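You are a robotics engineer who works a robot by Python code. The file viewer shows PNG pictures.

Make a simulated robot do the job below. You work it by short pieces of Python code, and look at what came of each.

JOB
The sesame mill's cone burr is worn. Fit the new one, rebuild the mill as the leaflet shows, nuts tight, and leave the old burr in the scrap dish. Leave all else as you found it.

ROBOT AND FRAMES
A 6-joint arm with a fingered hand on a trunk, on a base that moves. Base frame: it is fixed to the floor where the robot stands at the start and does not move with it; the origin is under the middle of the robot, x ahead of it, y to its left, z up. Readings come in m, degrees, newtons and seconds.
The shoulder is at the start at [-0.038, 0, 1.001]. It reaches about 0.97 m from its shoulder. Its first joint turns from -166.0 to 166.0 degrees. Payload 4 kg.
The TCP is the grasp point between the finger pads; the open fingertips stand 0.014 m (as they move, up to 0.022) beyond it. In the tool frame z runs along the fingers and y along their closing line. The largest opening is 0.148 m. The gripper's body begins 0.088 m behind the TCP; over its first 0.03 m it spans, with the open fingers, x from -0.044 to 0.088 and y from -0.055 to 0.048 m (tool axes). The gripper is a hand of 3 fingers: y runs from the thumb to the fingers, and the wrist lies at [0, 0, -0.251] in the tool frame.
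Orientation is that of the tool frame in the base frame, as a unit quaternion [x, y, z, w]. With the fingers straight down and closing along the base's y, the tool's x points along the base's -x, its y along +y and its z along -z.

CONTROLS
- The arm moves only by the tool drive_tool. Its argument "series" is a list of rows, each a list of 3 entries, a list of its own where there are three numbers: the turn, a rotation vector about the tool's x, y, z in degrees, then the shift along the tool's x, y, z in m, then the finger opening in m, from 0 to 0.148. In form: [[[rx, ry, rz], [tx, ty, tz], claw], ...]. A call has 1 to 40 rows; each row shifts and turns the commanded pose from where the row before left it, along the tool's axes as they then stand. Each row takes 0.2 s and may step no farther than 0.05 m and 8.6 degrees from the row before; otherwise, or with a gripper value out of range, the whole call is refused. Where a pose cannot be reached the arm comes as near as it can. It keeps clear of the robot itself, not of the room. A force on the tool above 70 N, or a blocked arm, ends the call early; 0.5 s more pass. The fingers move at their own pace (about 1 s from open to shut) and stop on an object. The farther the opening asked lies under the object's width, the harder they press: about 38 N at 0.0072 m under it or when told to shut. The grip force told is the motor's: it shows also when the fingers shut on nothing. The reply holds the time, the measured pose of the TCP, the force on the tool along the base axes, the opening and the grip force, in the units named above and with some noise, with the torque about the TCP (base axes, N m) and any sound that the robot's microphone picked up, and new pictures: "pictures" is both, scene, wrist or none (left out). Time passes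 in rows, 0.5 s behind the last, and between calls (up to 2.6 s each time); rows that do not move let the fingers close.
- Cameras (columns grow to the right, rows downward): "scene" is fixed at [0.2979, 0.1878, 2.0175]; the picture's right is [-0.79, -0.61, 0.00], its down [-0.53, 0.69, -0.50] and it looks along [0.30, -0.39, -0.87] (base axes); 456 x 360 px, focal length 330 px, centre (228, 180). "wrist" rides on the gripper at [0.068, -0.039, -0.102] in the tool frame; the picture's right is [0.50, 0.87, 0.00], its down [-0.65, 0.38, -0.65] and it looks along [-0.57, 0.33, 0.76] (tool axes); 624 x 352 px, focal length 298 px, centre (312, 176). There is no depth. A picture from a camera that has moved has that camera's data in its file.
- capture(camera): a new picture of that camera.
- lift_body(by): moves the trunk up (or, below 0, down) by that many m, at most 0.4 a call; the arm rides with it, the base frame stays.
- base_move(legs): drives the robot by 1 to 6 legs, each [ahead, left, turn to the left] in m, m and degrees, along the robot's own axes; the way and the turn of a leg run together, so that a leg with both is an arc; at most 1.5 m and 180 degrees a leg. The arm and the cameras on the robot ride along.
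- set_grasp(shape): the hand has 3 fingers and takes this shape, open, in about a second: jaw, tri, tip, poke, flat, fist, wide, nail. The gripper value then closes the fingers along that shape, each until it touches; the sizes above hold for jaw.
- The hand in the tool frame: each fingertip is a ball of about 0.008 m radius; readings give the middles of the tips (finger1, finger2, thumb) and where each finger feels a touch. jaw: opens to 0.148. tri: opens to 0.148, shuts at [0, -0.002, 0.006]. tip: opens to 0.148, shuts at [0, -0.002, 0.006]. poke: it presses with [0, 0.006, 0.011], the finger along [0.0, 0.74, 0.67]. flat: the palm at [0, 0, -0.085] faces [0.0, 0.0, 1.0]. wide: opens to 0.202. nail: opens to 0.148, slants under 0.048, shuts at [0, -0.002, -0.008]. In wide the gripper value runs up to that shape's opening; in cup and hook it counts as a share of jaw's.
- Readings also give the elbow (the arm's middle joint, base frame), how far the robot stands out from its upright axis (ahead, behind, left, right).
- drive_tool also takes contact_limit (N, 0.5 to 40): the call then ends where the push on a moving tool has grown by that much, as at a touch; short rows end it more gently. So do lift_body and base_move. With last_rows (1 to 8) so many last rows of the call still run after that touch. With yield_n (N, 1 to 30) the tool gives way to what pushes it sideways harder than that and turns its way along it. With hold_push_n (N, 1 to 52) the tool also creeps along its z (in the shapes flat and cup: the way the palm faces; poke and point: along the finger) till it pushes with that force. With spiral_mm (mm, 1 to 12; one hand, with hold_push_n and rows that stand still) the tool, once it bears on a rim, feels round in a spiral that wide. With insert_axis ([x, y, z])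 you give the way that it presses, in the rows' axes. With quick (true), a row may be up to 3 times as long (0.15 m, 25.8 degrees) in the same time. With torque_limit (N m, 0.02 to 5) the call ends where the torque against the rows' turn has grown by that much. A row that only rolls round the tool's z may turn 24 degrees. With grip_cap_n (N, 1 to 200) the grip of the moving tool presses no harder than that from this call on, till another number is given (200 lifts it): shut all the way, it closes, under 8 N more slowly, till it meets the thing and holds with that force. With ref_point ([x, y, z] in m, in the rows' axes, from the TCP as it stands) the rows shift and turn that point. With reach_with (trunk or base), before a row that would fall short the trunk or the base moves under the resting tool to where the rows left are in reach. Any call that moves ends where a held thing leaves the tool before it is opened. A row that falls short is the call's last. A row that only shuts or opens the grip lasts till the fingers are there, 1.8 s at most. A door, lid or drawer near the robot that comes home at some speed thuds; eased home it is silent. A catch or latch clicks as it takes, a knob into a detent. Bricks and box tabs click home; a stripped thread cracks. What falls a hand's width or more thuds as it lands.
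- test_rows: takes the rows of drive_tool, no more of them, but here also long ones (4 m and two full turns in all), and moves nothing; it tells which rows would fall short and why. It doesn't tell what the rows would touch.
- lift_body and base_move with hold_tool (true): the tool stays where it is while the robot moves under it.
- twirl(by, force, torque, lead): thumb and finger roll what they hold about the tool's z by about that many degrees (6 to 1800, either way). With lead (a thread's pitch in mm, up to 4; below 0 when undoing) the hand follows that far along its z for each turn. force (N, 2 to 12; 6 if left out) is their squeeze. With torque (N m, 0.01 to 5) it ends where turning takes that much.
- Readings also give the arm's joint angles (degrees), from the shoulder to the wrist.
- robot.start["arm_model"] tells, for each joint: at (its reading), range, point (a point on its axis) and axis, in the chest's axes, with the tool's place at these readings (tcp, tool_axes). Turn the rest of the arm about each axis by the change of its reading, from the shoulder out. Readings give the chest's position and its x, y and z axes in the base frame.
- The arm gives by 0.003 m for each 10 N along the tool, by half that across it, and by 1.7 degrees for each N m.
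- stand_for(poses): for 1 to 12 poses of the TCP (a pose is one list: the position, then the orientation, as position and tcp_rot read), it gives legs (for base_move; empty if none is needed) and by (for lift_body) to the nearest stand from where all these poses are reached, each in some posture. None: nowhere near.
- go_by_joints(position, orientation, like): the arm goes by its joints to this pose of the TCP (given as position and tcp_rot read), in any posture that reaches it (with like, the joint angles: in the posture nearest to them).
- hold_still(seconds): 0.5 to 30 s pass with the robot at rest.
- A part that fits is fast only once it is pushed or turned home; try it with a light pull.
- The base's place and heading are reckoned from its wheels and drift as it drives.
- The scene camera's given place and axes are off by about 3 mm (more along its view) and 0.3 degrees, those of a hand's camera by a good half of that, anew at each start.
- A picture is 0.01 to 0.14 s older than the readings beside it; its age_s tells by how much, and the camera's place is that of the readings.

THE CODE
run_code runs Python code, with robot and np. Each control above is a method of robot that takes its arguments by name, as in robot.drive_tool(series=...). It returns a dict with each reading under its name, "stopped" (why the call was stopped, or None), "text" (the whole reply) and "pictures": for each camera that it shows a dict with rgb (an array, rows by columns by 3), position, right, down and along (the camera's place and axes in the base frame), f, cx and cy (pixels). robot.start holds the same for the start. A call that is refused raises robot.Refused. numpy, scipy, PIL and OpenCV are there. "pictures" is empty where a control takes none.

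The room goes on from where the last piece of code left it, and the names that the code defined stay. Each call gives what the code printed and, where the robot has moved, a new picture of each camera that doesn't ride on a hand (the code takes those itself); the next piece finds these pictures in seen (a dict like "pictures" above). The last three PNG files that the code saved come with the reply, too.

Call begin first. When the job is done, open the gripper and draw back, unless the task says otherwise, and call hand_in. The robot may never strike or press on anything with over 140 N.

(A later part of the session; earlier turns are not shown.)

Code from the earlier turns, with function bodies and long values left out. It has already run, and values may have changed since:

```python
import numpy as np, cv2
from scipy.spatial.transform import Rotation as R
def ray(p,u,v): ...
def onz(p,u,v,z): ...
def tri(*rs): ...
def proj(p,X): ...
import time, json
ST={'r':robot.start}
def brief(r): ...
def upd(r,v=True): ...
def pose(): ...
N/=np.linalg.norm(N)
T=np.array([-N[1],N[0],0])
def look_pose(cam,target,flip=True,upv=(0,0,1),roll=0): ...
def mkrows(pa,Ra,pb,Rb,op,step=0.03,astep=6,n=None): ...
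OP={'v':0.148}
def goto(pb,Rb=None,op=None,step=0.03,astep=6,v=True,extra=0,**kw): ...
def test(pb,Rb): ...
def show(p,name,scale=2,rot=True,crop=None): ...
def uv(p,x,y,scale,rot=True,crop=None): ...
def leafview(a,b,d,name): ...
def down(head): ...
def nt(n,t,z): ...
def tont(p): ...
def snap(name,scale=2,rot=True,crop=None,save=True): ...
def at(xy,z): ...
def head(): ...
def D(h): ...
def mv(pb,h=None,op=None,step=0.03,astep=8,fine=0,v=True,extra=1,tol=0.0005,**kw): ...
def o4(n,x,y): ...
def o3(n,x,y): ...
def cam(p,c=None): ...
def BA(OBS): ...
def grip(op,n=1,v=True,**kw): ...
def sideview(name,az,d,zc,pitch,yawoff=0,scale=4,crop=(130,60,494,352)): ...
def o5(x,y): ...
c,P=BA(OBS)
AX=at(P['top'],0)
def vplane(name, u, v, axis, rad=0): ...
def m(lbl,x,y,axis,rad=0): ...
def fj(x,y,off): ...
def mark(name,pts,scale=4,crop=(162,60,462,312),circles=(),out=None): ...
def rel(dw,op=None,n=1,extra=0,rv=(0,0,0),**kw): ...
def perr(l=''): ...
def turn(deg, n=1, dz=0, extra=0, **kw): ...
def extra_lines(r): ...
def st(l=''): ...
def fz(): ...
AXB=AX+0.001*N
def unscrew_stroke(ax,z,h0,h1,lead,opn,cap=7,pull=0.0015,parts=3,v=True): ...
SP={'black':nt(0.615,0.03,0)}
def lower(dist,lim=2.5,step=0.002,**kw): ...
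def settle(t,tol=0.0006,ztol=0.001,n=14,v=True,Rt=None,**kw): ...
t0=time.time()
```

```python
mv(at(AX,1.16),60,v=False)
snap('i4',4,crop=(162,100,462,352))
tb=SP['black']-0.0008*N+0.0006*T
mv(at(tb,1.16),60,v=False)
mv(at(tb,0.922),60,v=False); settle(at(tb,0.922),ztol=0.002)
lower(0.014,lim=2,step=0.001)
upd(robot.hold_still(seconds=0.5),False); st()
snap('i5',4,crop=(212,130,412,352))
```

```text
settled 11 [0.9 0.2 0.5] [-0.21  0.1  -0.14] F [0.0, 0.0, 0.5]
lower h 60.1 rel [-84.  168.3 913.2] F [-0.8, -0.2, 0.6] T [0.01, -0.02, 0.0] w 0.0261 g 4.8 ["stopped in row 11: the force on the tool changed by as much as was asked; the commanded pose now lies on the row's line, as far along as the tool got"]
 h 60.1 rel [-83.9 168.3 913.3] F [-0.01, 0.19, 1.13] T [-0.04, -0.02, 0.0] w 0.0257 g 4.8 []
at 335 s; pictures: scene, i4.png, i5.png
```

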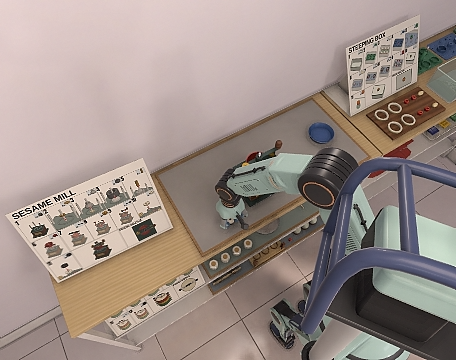

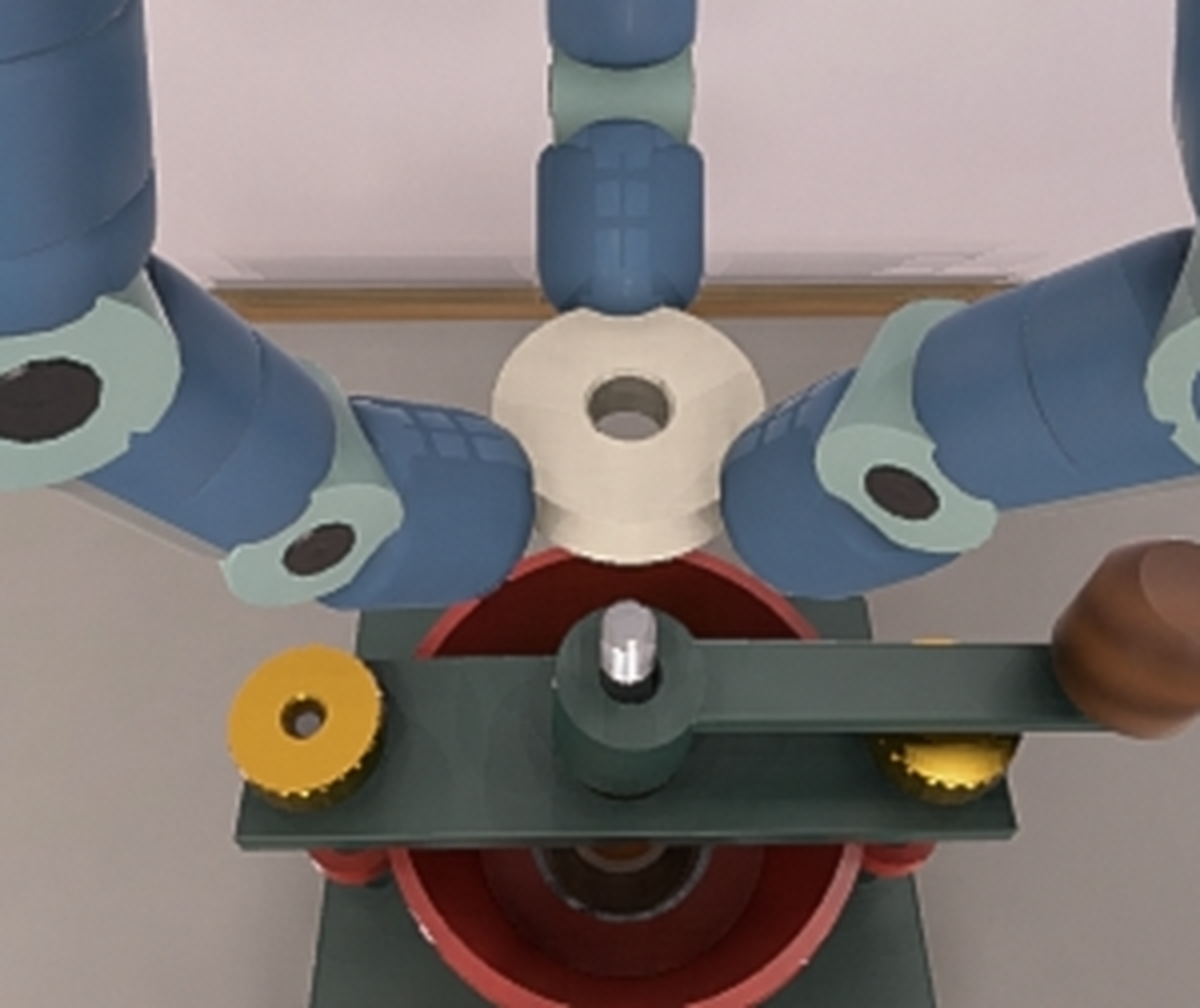

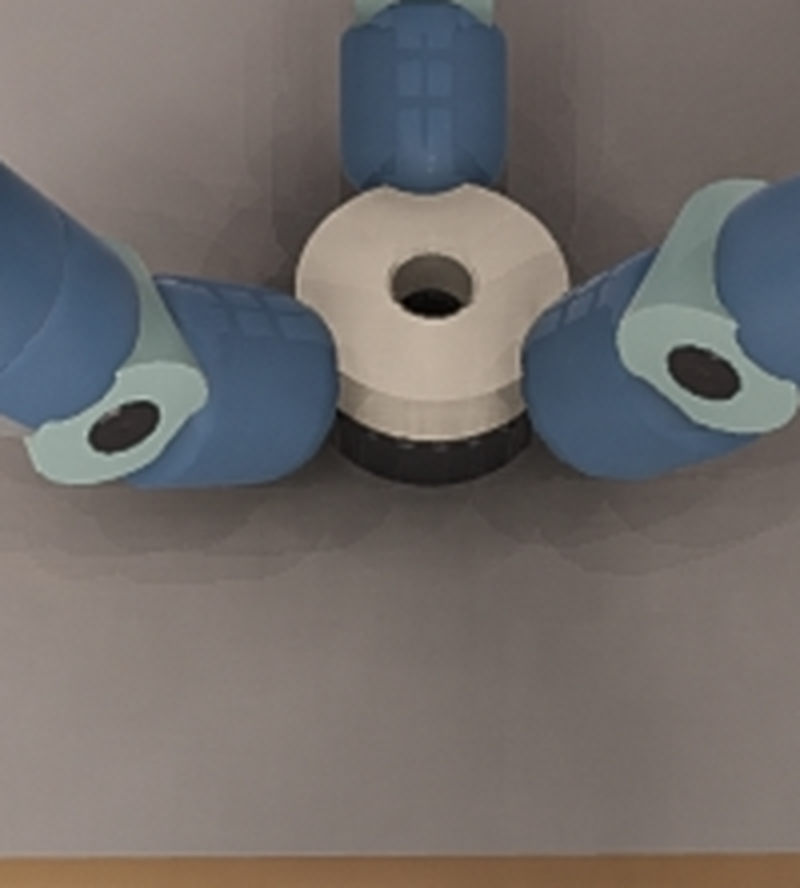

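```python
SP['ivory']=pose()[0].copy()
grip(0.046,2,v=False)
mv(at(SP['ivory'],0.95),60,v=False,extra=3)
snap('b2',save=False); mark('b2',[at(SP['ivory'],0.9105)],circles=[(at(SP['ivory'],0.9105),0.015)],crop=(212,130,412,352))
mv(at(SP['ivory'],1.16),60,op=0.038,v=False)
mv(at(AX,1.16),30,v=False)
mv(at(AX,1.10),30,v=False); settle(at(AX,1.10),tol=0.001,ztol=0.002)
mv(at(AXB,1.079),30,step=0.005,contact_limit=4); settle(at(AXB,1.079),tol=0.0008)
grip(0.0,4,grip_cap_n=11); st()
snap('c1',save=False); mark('c1',[at(AX,1.081),P['knob']],circles=[(at(AX,1.081),0.0118)],crop=(180,80,524,352))
rel(np.array([0,0,0.006]),n=3,extra=3); st()
snap('c2',save=False); mark('c2',[at(AX,1.081),P['knob']],circles=[(at(AX,1.081),0.0118)],crop=(180,80,524,352))
```

```text
settled 2 [ 0.9 -0.3 -2.1] [ 0.    0.   -0.21] F [0.5, -0.2, -1.1]
clock=345.2 | position=[0.6086, -0.3707, 1.0793] | contact_force=[0.1, 0.9, 0.7] | ft_torque=[0.01, -0.03, 0.02] | gripper_width=0.0374 | grip_force=0.1 | stopped= None
  err mm [-1.8  0.8  0.3] deg 0.21 J [-1.3, 15.9, 0.0, 92.2, -0.3, 63.9, -27.6]
settled 1 [-0.2  0.3 -0.5] [ 0.01 -0.16  0.27] F [0.3, 0.1, -0.9]
op 0.0 w 0.0187 F 9.8 [[0.015, 0.0088, 0.0061], [-0.0145, 0.0078, 0.0061], [0.0006, -0.0168, 0.0064]] [1.1, 0.2, 0.4] None ['touch: [[0.0105, 0.0063, 0.0056], [-0.0099, 0.0059, 0.0055], [-0.0007, -0.0107, 0.0064]]']
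 h 29.7 rel [   1.     0.4 1078. ] F [0.32, 0.11, 0.01] T [0.05, 0.0, -0.04] w 0.0187 g 9.8 []
 h 29.7 rel [   0.3   -0.2 1084.6] F [0.88, 3.6, -3.1] T [0.01, -0.05, 0.01] w 0.0187 g 10.6 []
at 349 s; pictures: scene, b2.png, c1.png, c2.png
```

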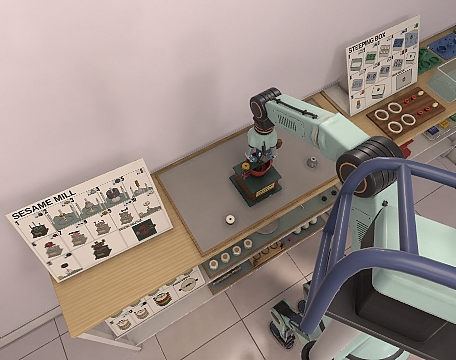

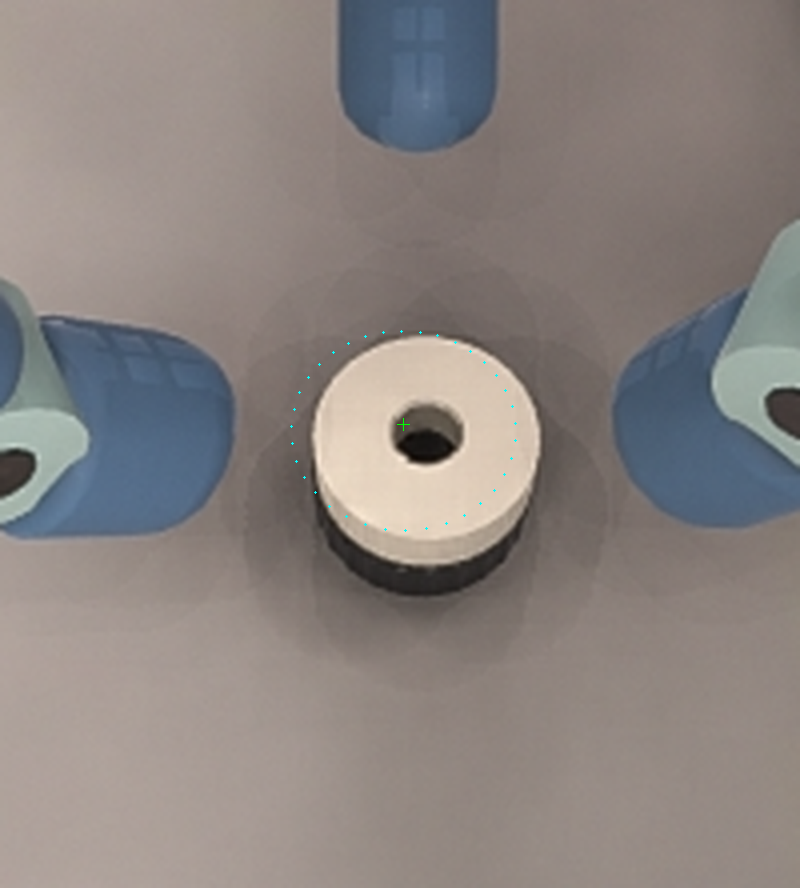

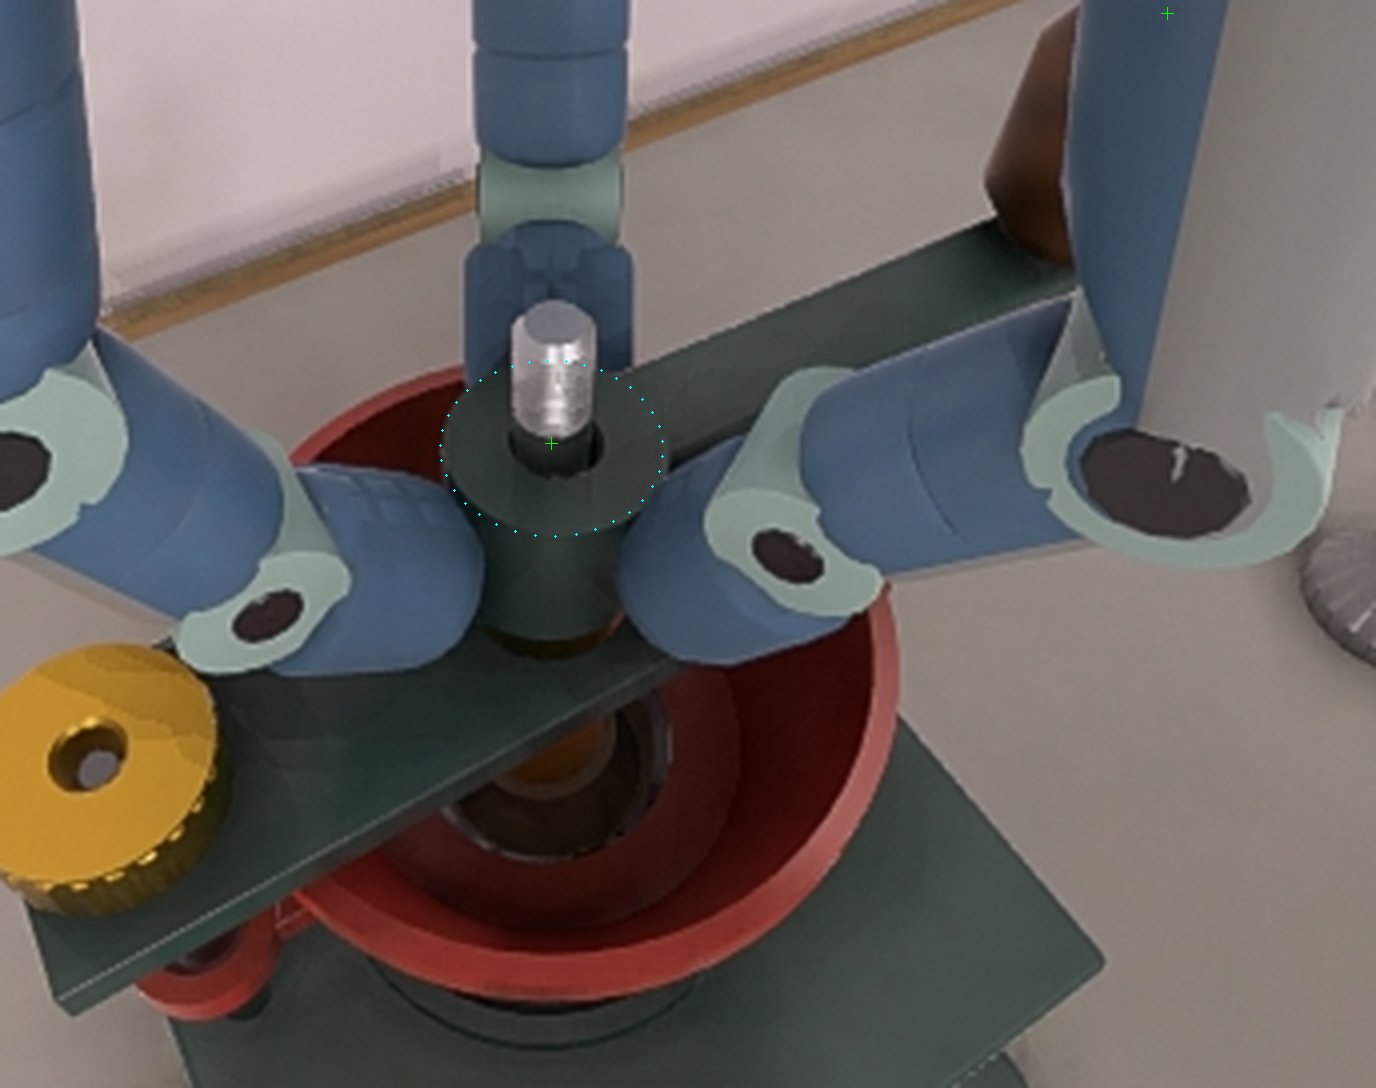

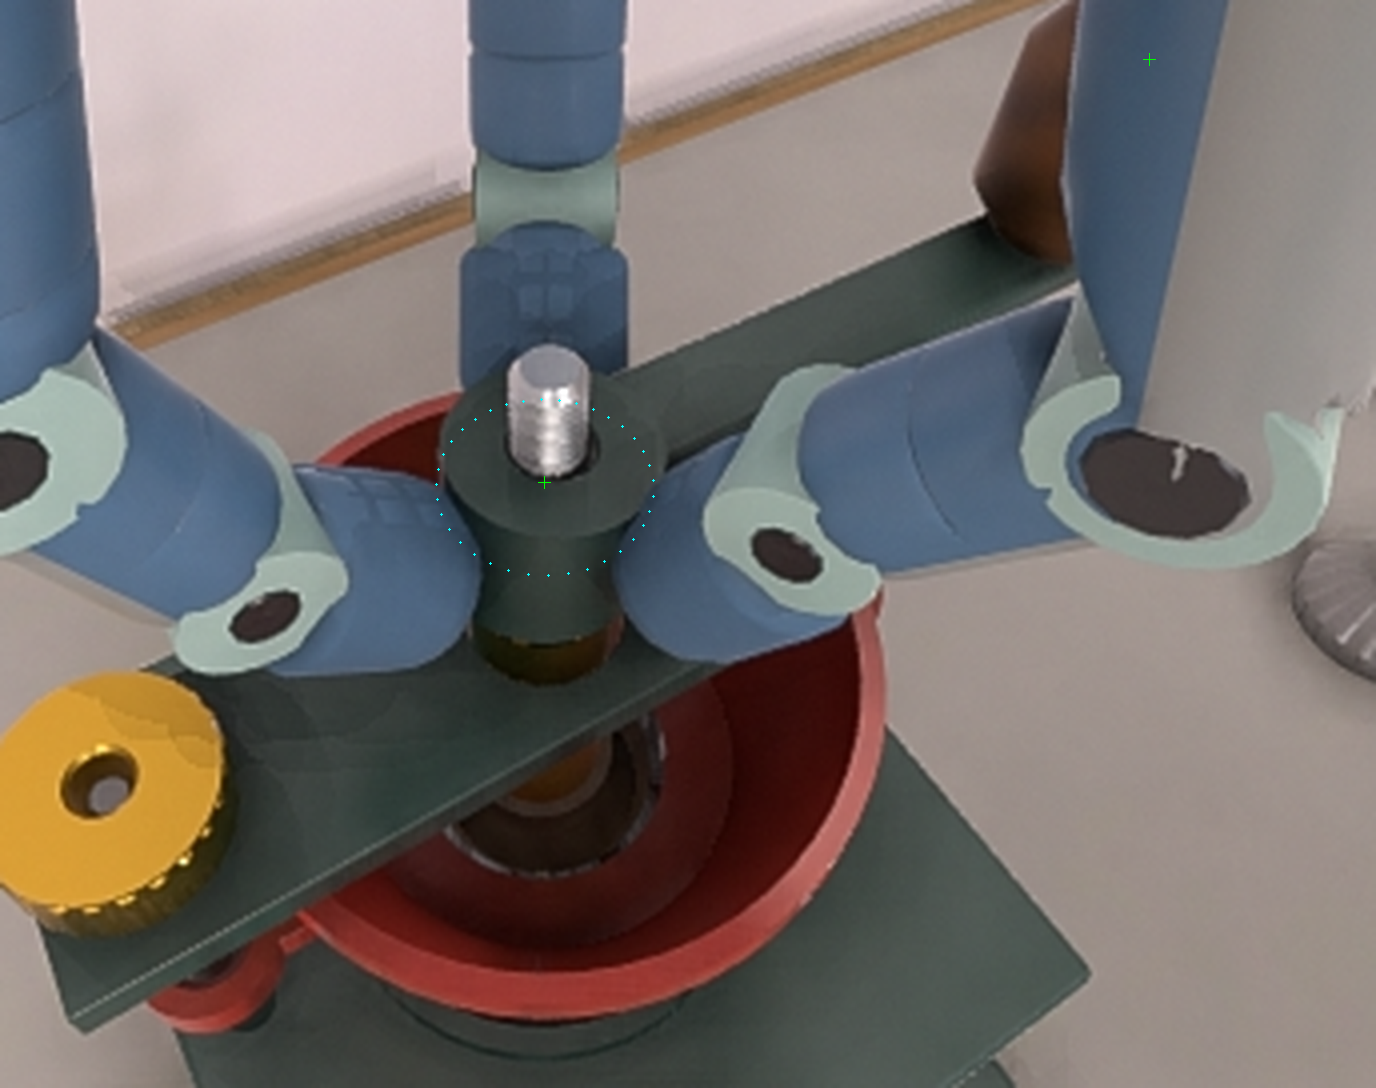

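```python
def force():
    r=ST['r']; return np.array(r.get('mean force',r['contact_force']),float)
def slide(dz,step=0.004,k=0.0003,fmax=8,v=True,f0=0.0,dead=0.7):
    # vertical move with lateral admittance; stops when |Fz-f0|>fmax
    n=int(np.ceil(abs(dz)/step-1e-9))
    for i in range(n):
        f=force(); lat=np.array([f[0],f[1],0]); 
        lat=lat*k if np.linalg.norm(lat)>dead else lat*0
        if np.linalg.norm(lat)>0.0015: lat*=0.0015/np.linalg.norm(lat)
        r=rel(lat+[0,0,dz/n],extra=3)
        if v: st('  slide')
        if r['stopped'] or abs(force()[2]-f0)>fmax: return False
    return True
print(slide(0.044))
snap('c3',save=False); mark('c3',[at(AX,1.0615),at(AX,1.10)],circles=[(at(AX,1.0615),0.009)],crop=(180,80,524,352))
```

```text
slide h 29.7 rel [   0.3    0.9 1088. ] F [-0.18, 1.28, -2.44] T [0.02, -0.03, -0.04] w 0.0184 g 11.4 []
  slide h 29.7 rel [   1.3   -1.4 1092.9] F [-0.73, 0.76, -2.88] T [0.04, -0.01, 0.0] w 0.0183 g 10.8 []
  slide h 29.7 rel [   0.2    0.5 1097.5] F [-0.41, 0.39, -2.75] T [-0.01, -0.02, -0.01] w 0.0183 g 11.1 []
  slide h 29.7 rel [   0.6    0.5 1102.2] F [0.93, -1.11, -2.2] T [-0.01, 0.03, 0.01] w 0.0181 g 11.5 []
  slide h 29.7 rel [   1.7    1.2 1106.1] F [0.0, -0.69, -1.14] T [0.01, -0.05, 0.02] w 0.0181 g 11.3 []
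  slide h 29.7 rel [   0.6    0.1 1110.5] F [-0.16, -0.07, -1.29] T [0.03, -0.02, 0.0] w 0.0181 g 11.1 []
  slide h 29.7 rel [  -0.7   -0.4 1113.3] F [0.09, -0.42, -0.9] T [0.02, -0.01, 0.0] w 0.0181 g 11.7 []
  slide h 29.7 rel [   0.5    0.7 1117.6] F [0.14, -0.1, -1.19] T [0.06, -0.04, -0.02] w 0.0187 g 11.4 []
  slide h 29.7 rel [   0.5    2.2 1122.8] F [0.13, 0.01, -0.9] T [0.08, 0.01, 0.01] w 0.0187 g 11.7 []
  slide h 29.7 rel [   0.2    0.1 1125.9] F [0.1, 0.02, -1.05] T [0.05, -0.03, 0.0] w 0.0187 g 11.5 []
  slide h 29.7 rel [  -0.9    0.6 1130.4] F [0.13, 0.12, -1.18] T [0.07, 0.01, 0.0] w 0.0183 g 11.1 []
True
at 359 s; pictures: scene, c3.png
```

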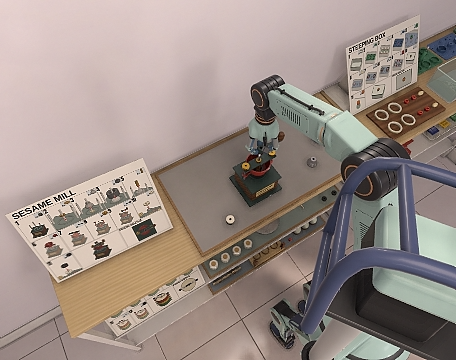

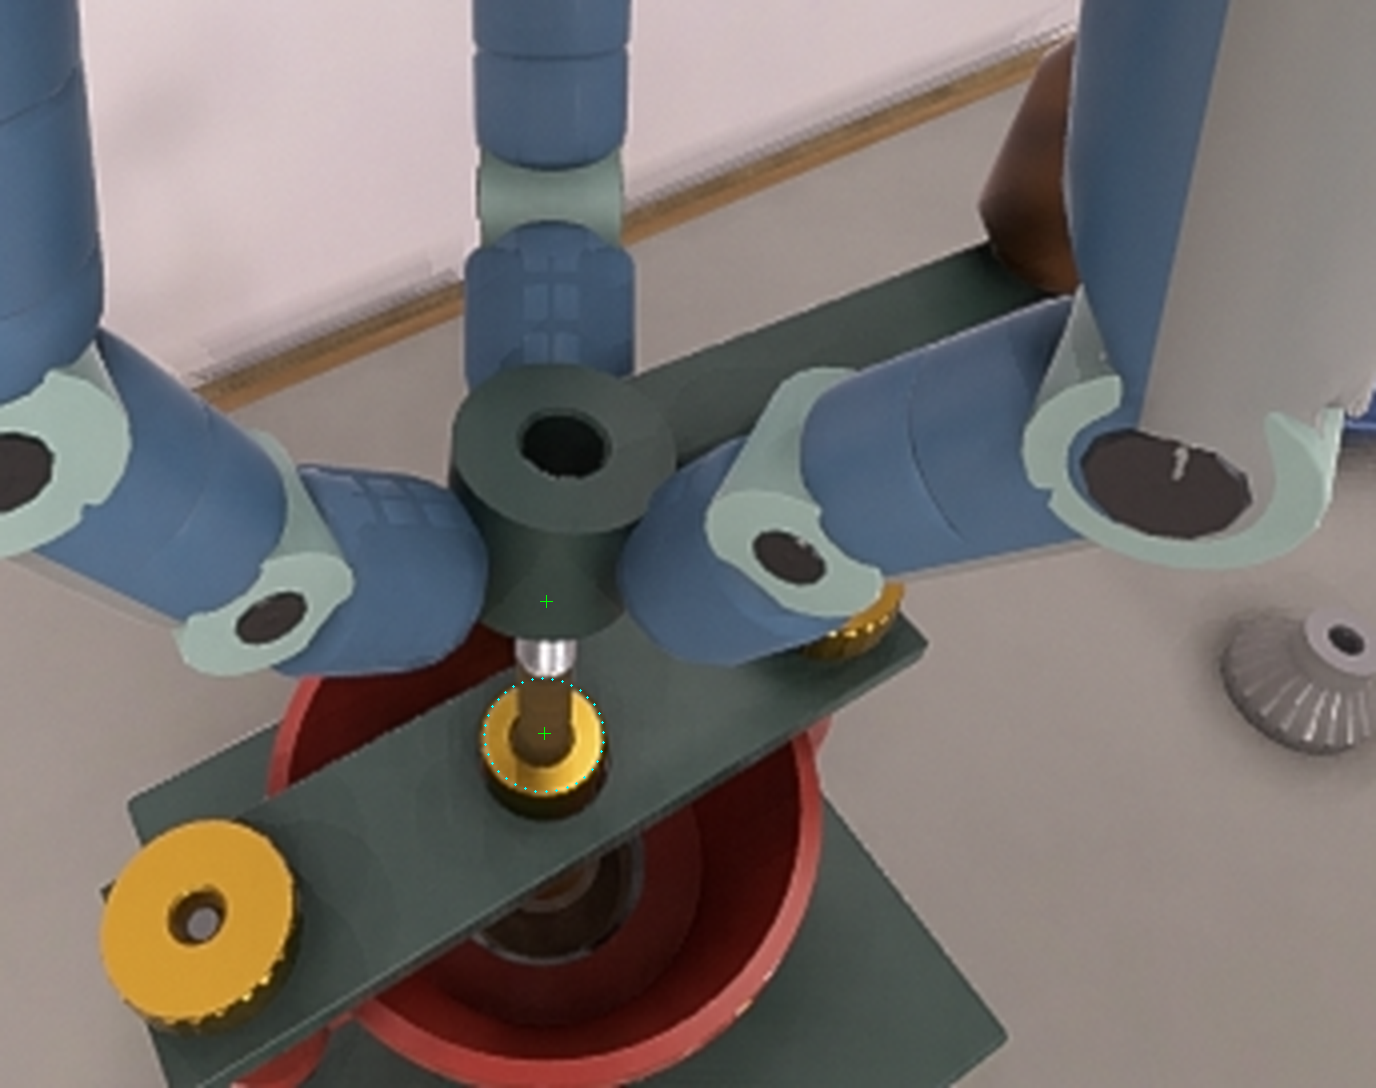

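```python
cp=nt(0.665,0.135,0)
mv(at(AX,1.17),30,v=False)
mv(at(cp,1.17),30,v=False)
mv(at(cp,0.93),30)
snap('c4',3)
Rt=R.from_rotvec(np.radians(4)*N)*D(30)
goto(at(cp,0.92),Rt)
lower(0.022,lim=2,step=0.0015)
upd(robot.hold_still(seconds=0.5),False); st()
snap('c5',3)
```

```text
clock=365.2 | position=[0.6711, -0.1081, 0.9279] | contact_force=[0.6, -0.3, -1.2] | ft_torque=[0.02, -0.05, 0.01] | gripper_width=0.0178 | grip_force=11.1 | stopped= None
  err mm [ 1.  -1.  -2.1] deg 0.05 J [-30.6, 34.1, 0.0, 90.2, -5.3, 49.0, 4.9]
clock=365.7 | position=[0.6711, -0.1069, 0.9221] | contact_force=[0.0, 0.0, -1.5] | ft_torque=[0.09, 0.01, -0.01] | gripper_width=0.0178 | grip_force=10.8 | stopped= None
  err mm [1.  0.2 2.1] deg 0.39 J [-29.0, 33.6, 0.0, 92.7, -0.2, 44.7, -0.1]
lower h 30.1 rel [-36.9 269.8 907.4] F [0.6, -0.2, 0.4] T [0.06, -0.02, 0.05] w 0.018 g 10.6 ["stopped in row 11: the force on the tool changed by as much as was asked; the commanded pose now lies on the row's line, as far along as the tool got"]
 h 30.1 rel [-36.9 269.8 907.4] F [0.14, 0.31, 0.11] T [0.01, -0.01, -0.01] w 0.018 g 10.9 []
at 369 s; pictures: scene, c4.png, c5.png
```

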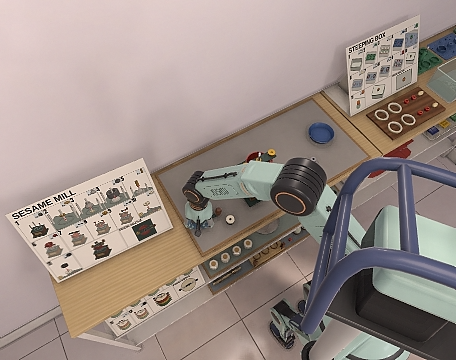

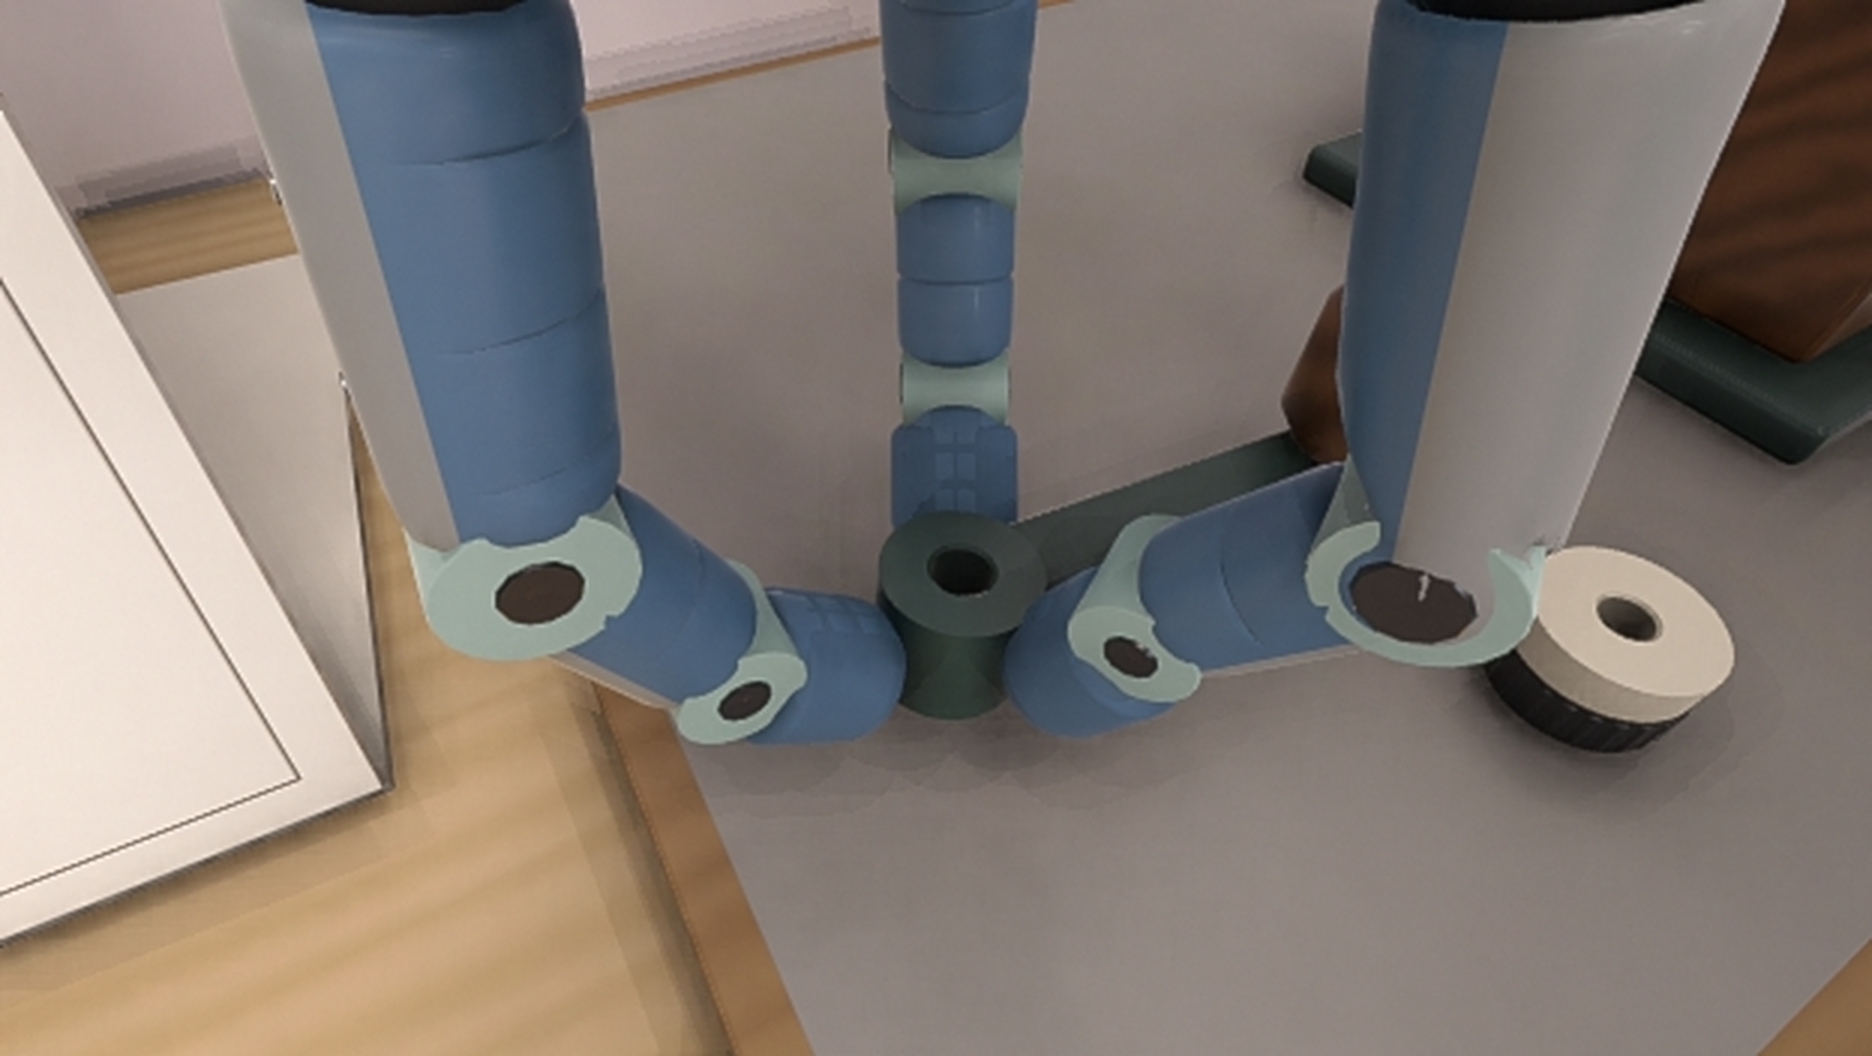

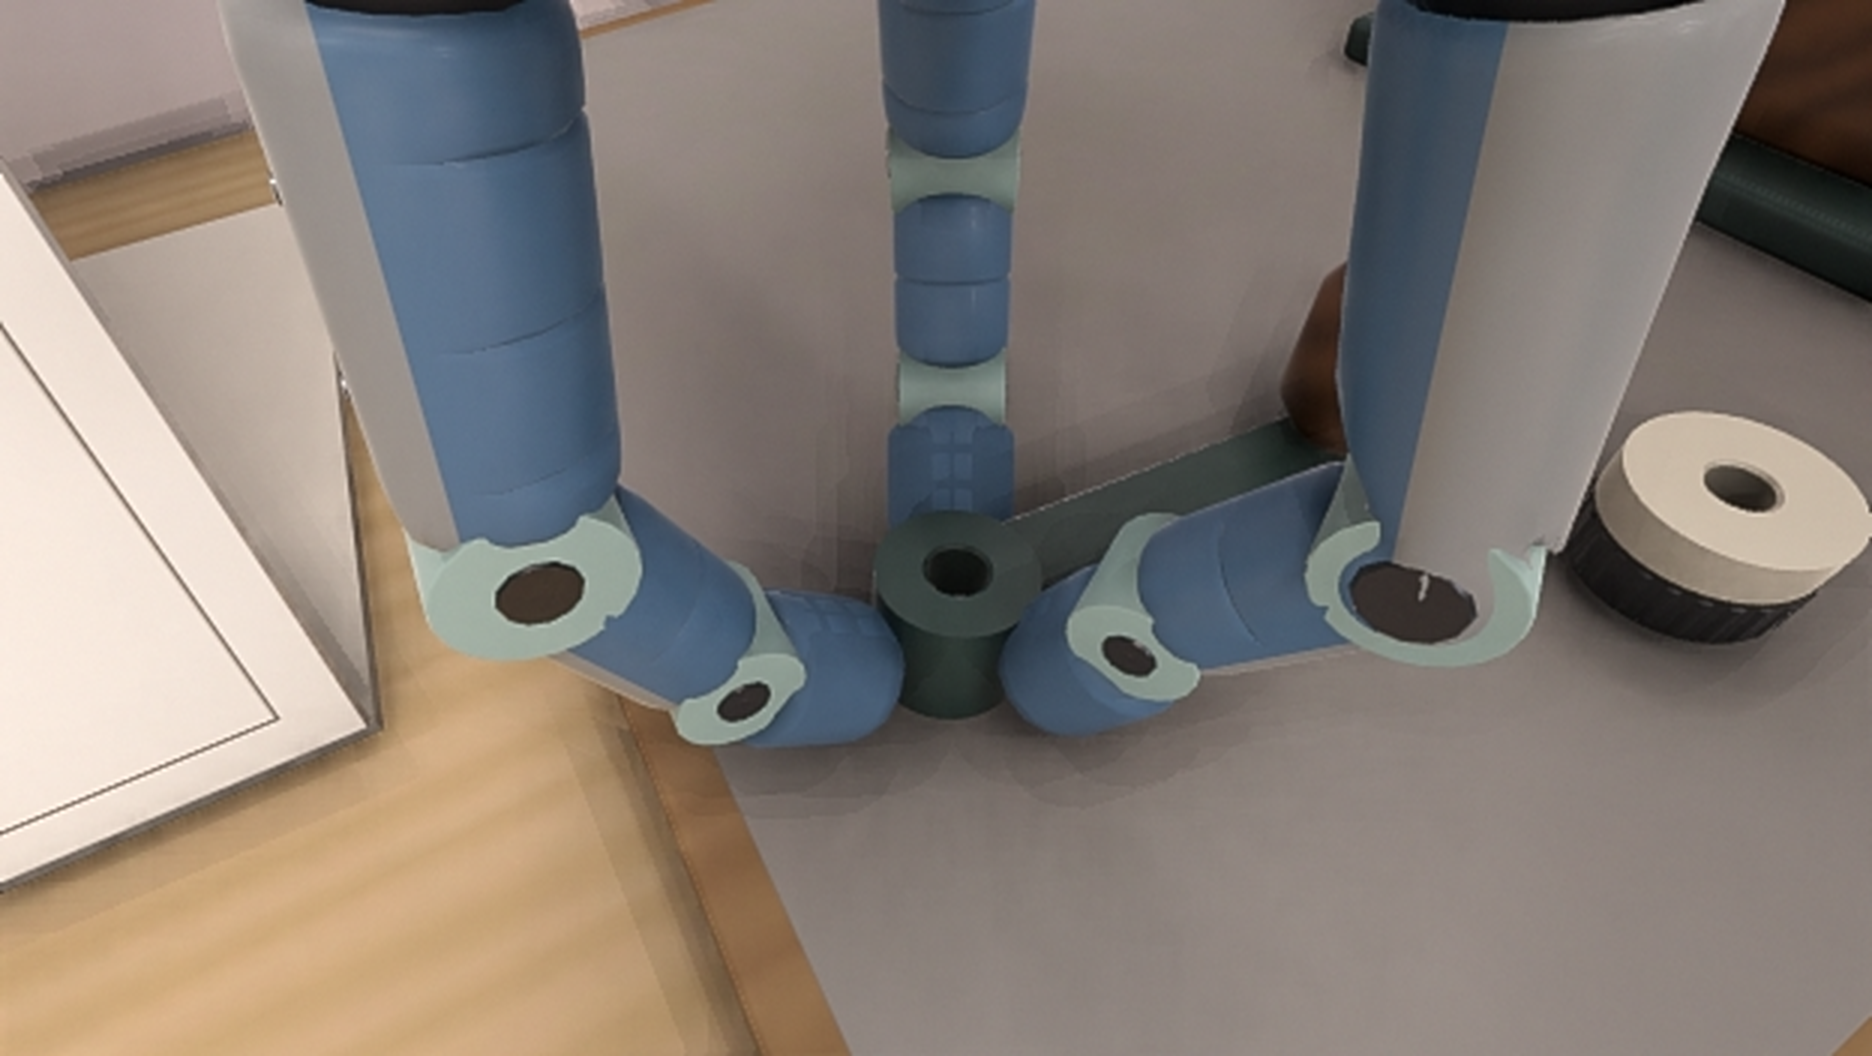

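```python
SP['crank']=pose()[0].copy()
grip(0.04,2,v=False); upd(robot.hold_still(seconds=0.5),False)
snap('c6',4,crop=(180,80,524,352))
mv(at(SP['crank'],0.99),60,v=False,extra=3)
snap('c7',4,crop=(180,130,524,352))
mv(at(SP['crank'],1.15),60,v=False)
mv(at(AX,1.15),60,op=0.1,v=False,extra=4)
PR=AX-0.054*T; PL=AX+0.054*T
snap('n0',save=False); mark('n0',[at(PL,1.0663),at(PR,1.0663),at(AX,1.10)],circles=[(at(PL,1.0663),0.0128),(at(PR,1.0663),0.0128)],crop=(180,130,444,352),scale=5)
```

```text
at 377 s; pictures: scene, c6.png, c7.png, n0.png
```

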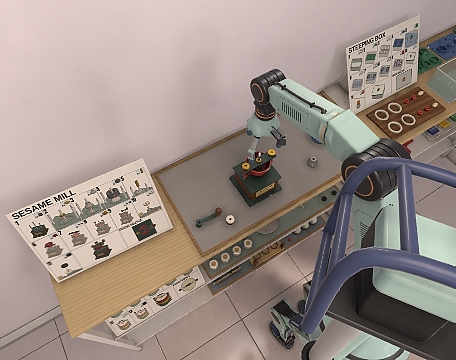

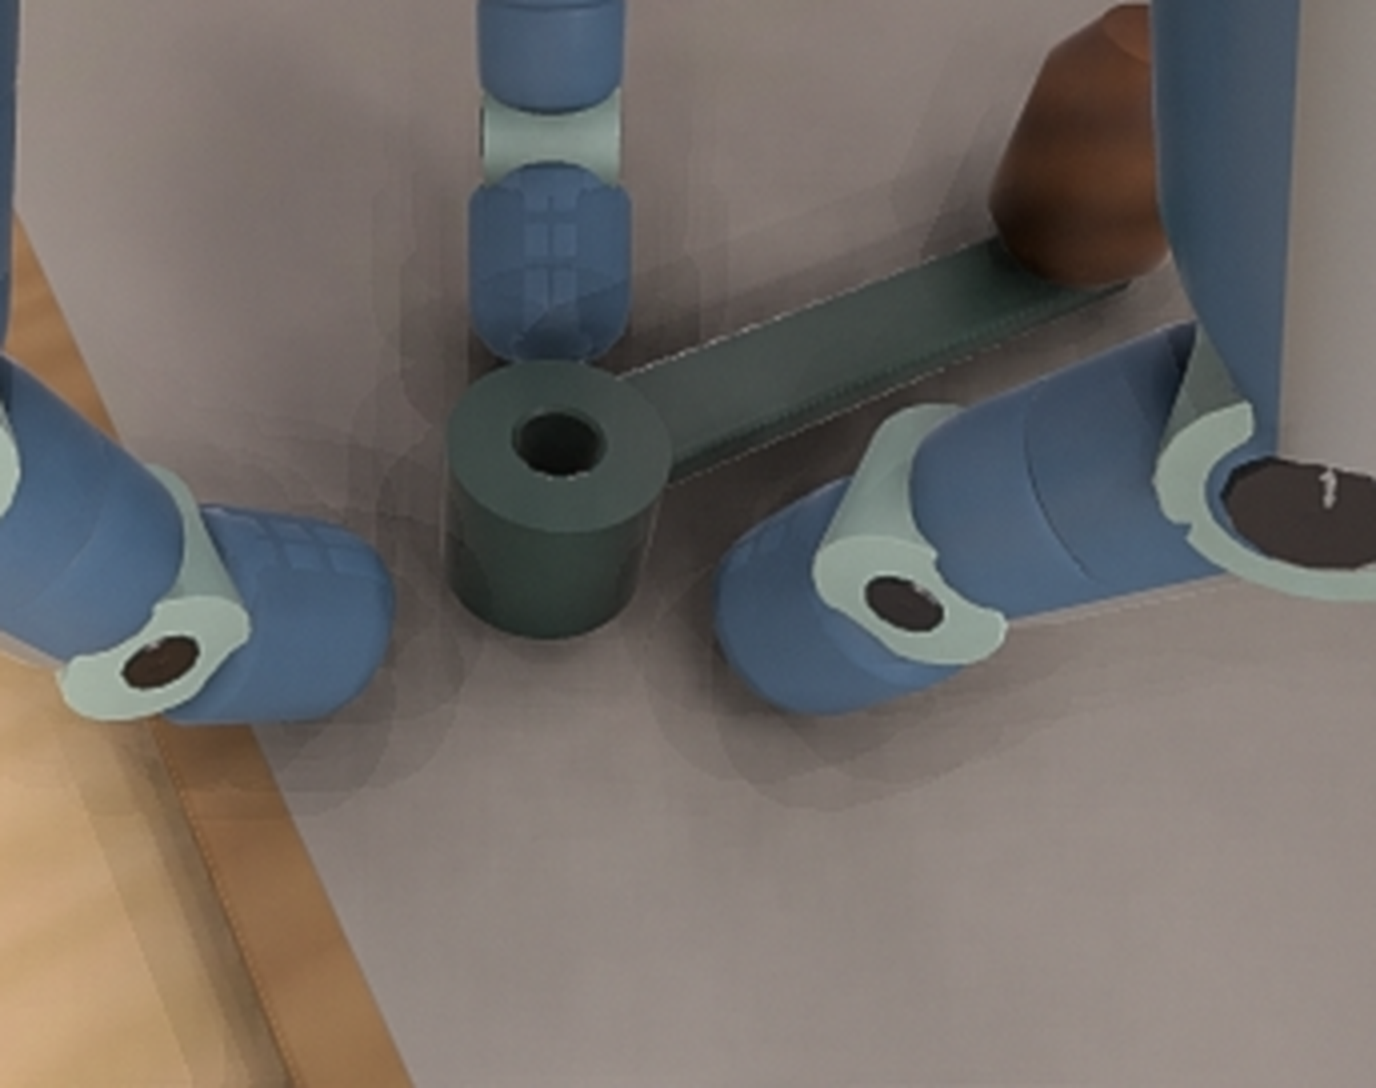

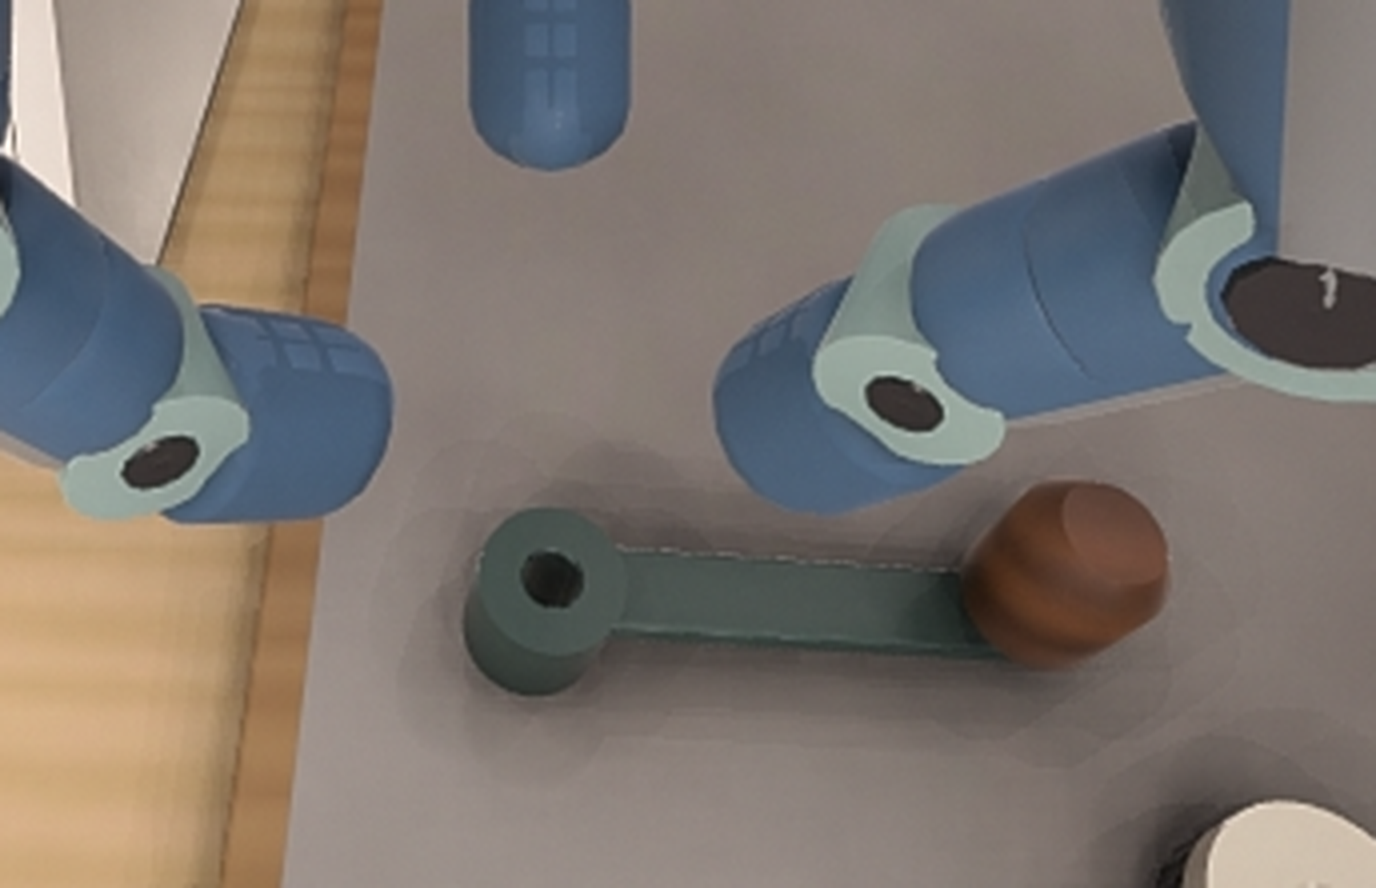

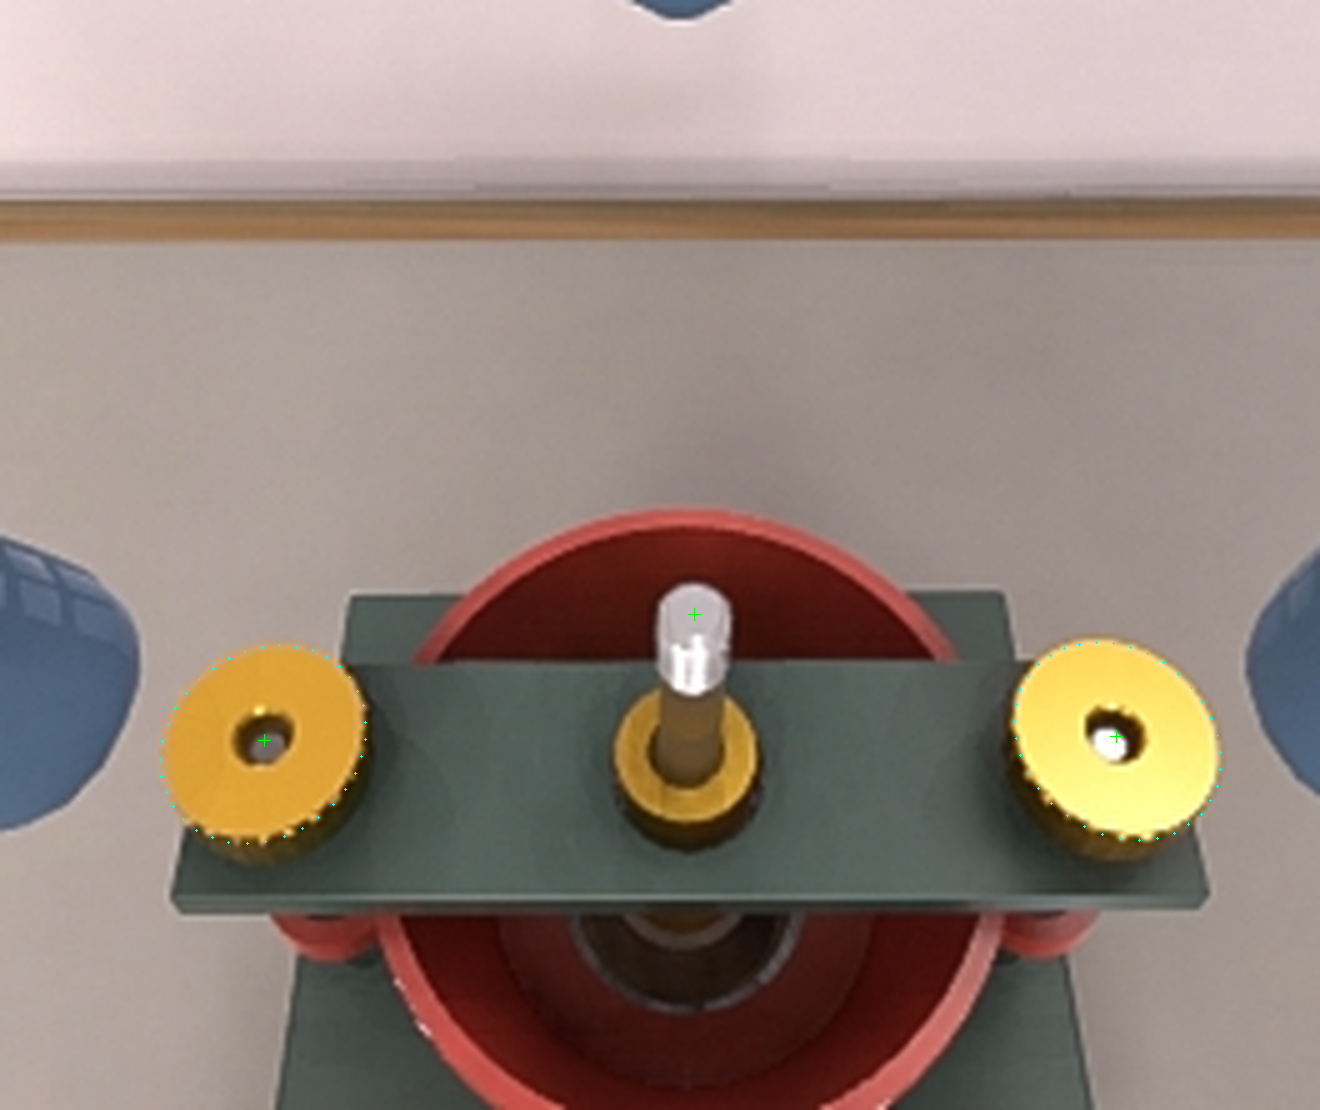

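```python
def st(l='',ref=None):
    if ref is None: ref=ST.get('ref',AX)
    r=ST['r'];print(l,'h %.1f'%head(),(tont(np.array(r['position'])-at(ref,0))*1000).round(1),'F',np.round(force(),1),'T',r['ft_torque'],'w',r['gripper_width'],'g',r['grip_force'],[x[:70] for x in extra_lines(r)] or '')
ST['ref']=PL
mv(at(PL,1.14),30,op=0.04,v=False,extra=3)
mv(at(PL,1.085),30,v=False); settle(at(PL,1.085),tol=0.001,ztol=0.002)
mv(at(PL,1.0688),30,step=0.004,contact_limit=3,v=False); st()
mv(at(PL,1.0688),0,contact_limit=3,v=False); settle(at(PL,1.0688))
snap('n1',save=False); mark('n1',[at(PL,1.0663),at(AX,1.10)],circles=[(at(PL,1.0663),0.0128)],crop=(162,60,462,312),scale=3)
grip(0.0,4,grip_cap_n=14); st()
for i in range(12):
    turn(-3,extra=2); st()
    if i>3 and abs(ST['r']['ft_torque'][2])<0.07: break
snap('n2',save=False); mark('n2',[at(PL,1.0663),at(AX,1.10),P['bLF'],P['bRF'],P['pFL']],circles=[(at(PL,1.0663),0.0128)],crop=(162,60,462,312),scale=3)
```

```text
settled 2 [0.7 0.3 1. ] [0.07 0.09 0.2 ] F [-0.6, 1.1, -0.5]
 h 30.2 [  -0.9    0.5 1068.8] F [ 0.1  0.4 -0.2] T [-0.03, -0.02, -0.02] w 0.0401 g 0.0 
settled 4 [-0.2  0.6 -0.6] [-0.03 -0.16 -0.1 ] F [0.6, 0.4, 0.5]
op 0.0 w 0.0197 F 9.8 [[0.0166, 0.0087, 0.0052], [-0.0149, 0.008, 0.0068], [-0.0001, -0.017, 0.0049]] [-0.3, 0.3, -0.9] None ['touch: [[0.0113, 0.007, 0.0053], [-0.0096, 0.0056, 0.005], [0.0015, -0.0114, 0.0048]]']
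 h 0.1 [  -0.9    0.3 1067.6] F [0.2 0.4 0.2] T [0.04, -0.03, 0.02] w 0.0197 g 9.8 
 h 2.7 [  -0.9    0.4 1067.6] F [-0.3  0.2 -0.3] T [0.01, -0.02, -0.03] w 0.0193 g 9.7 
 h 5.8 [  -1.     0.5 1067.6] F [-0.1  0.4 -0.1] T [0.01, -0.03, -0.06] w 0.0193 g 10.0 
 h 8.6 [  -1.     0.5 1068.1] F [-0.2  0.1  0. ] T [0.0, -0.03, -0.03] w 0.0187 g 9.8 
 h 11.6 [  -0.3   -0.  1069.7] F [-0.3 -0.4 -1.1] T [0.02, -0.05, -0.03] w 0.0186 g 12.3 
 h 14.6 [  -0.3   -0.  1069.6] F [-0.9  0.2 -3.2] T [-0.01, -0.01, -0.01] w 0.0186 g 14.1
at 393 s; pictures: scene, n1.png, n2.png
```

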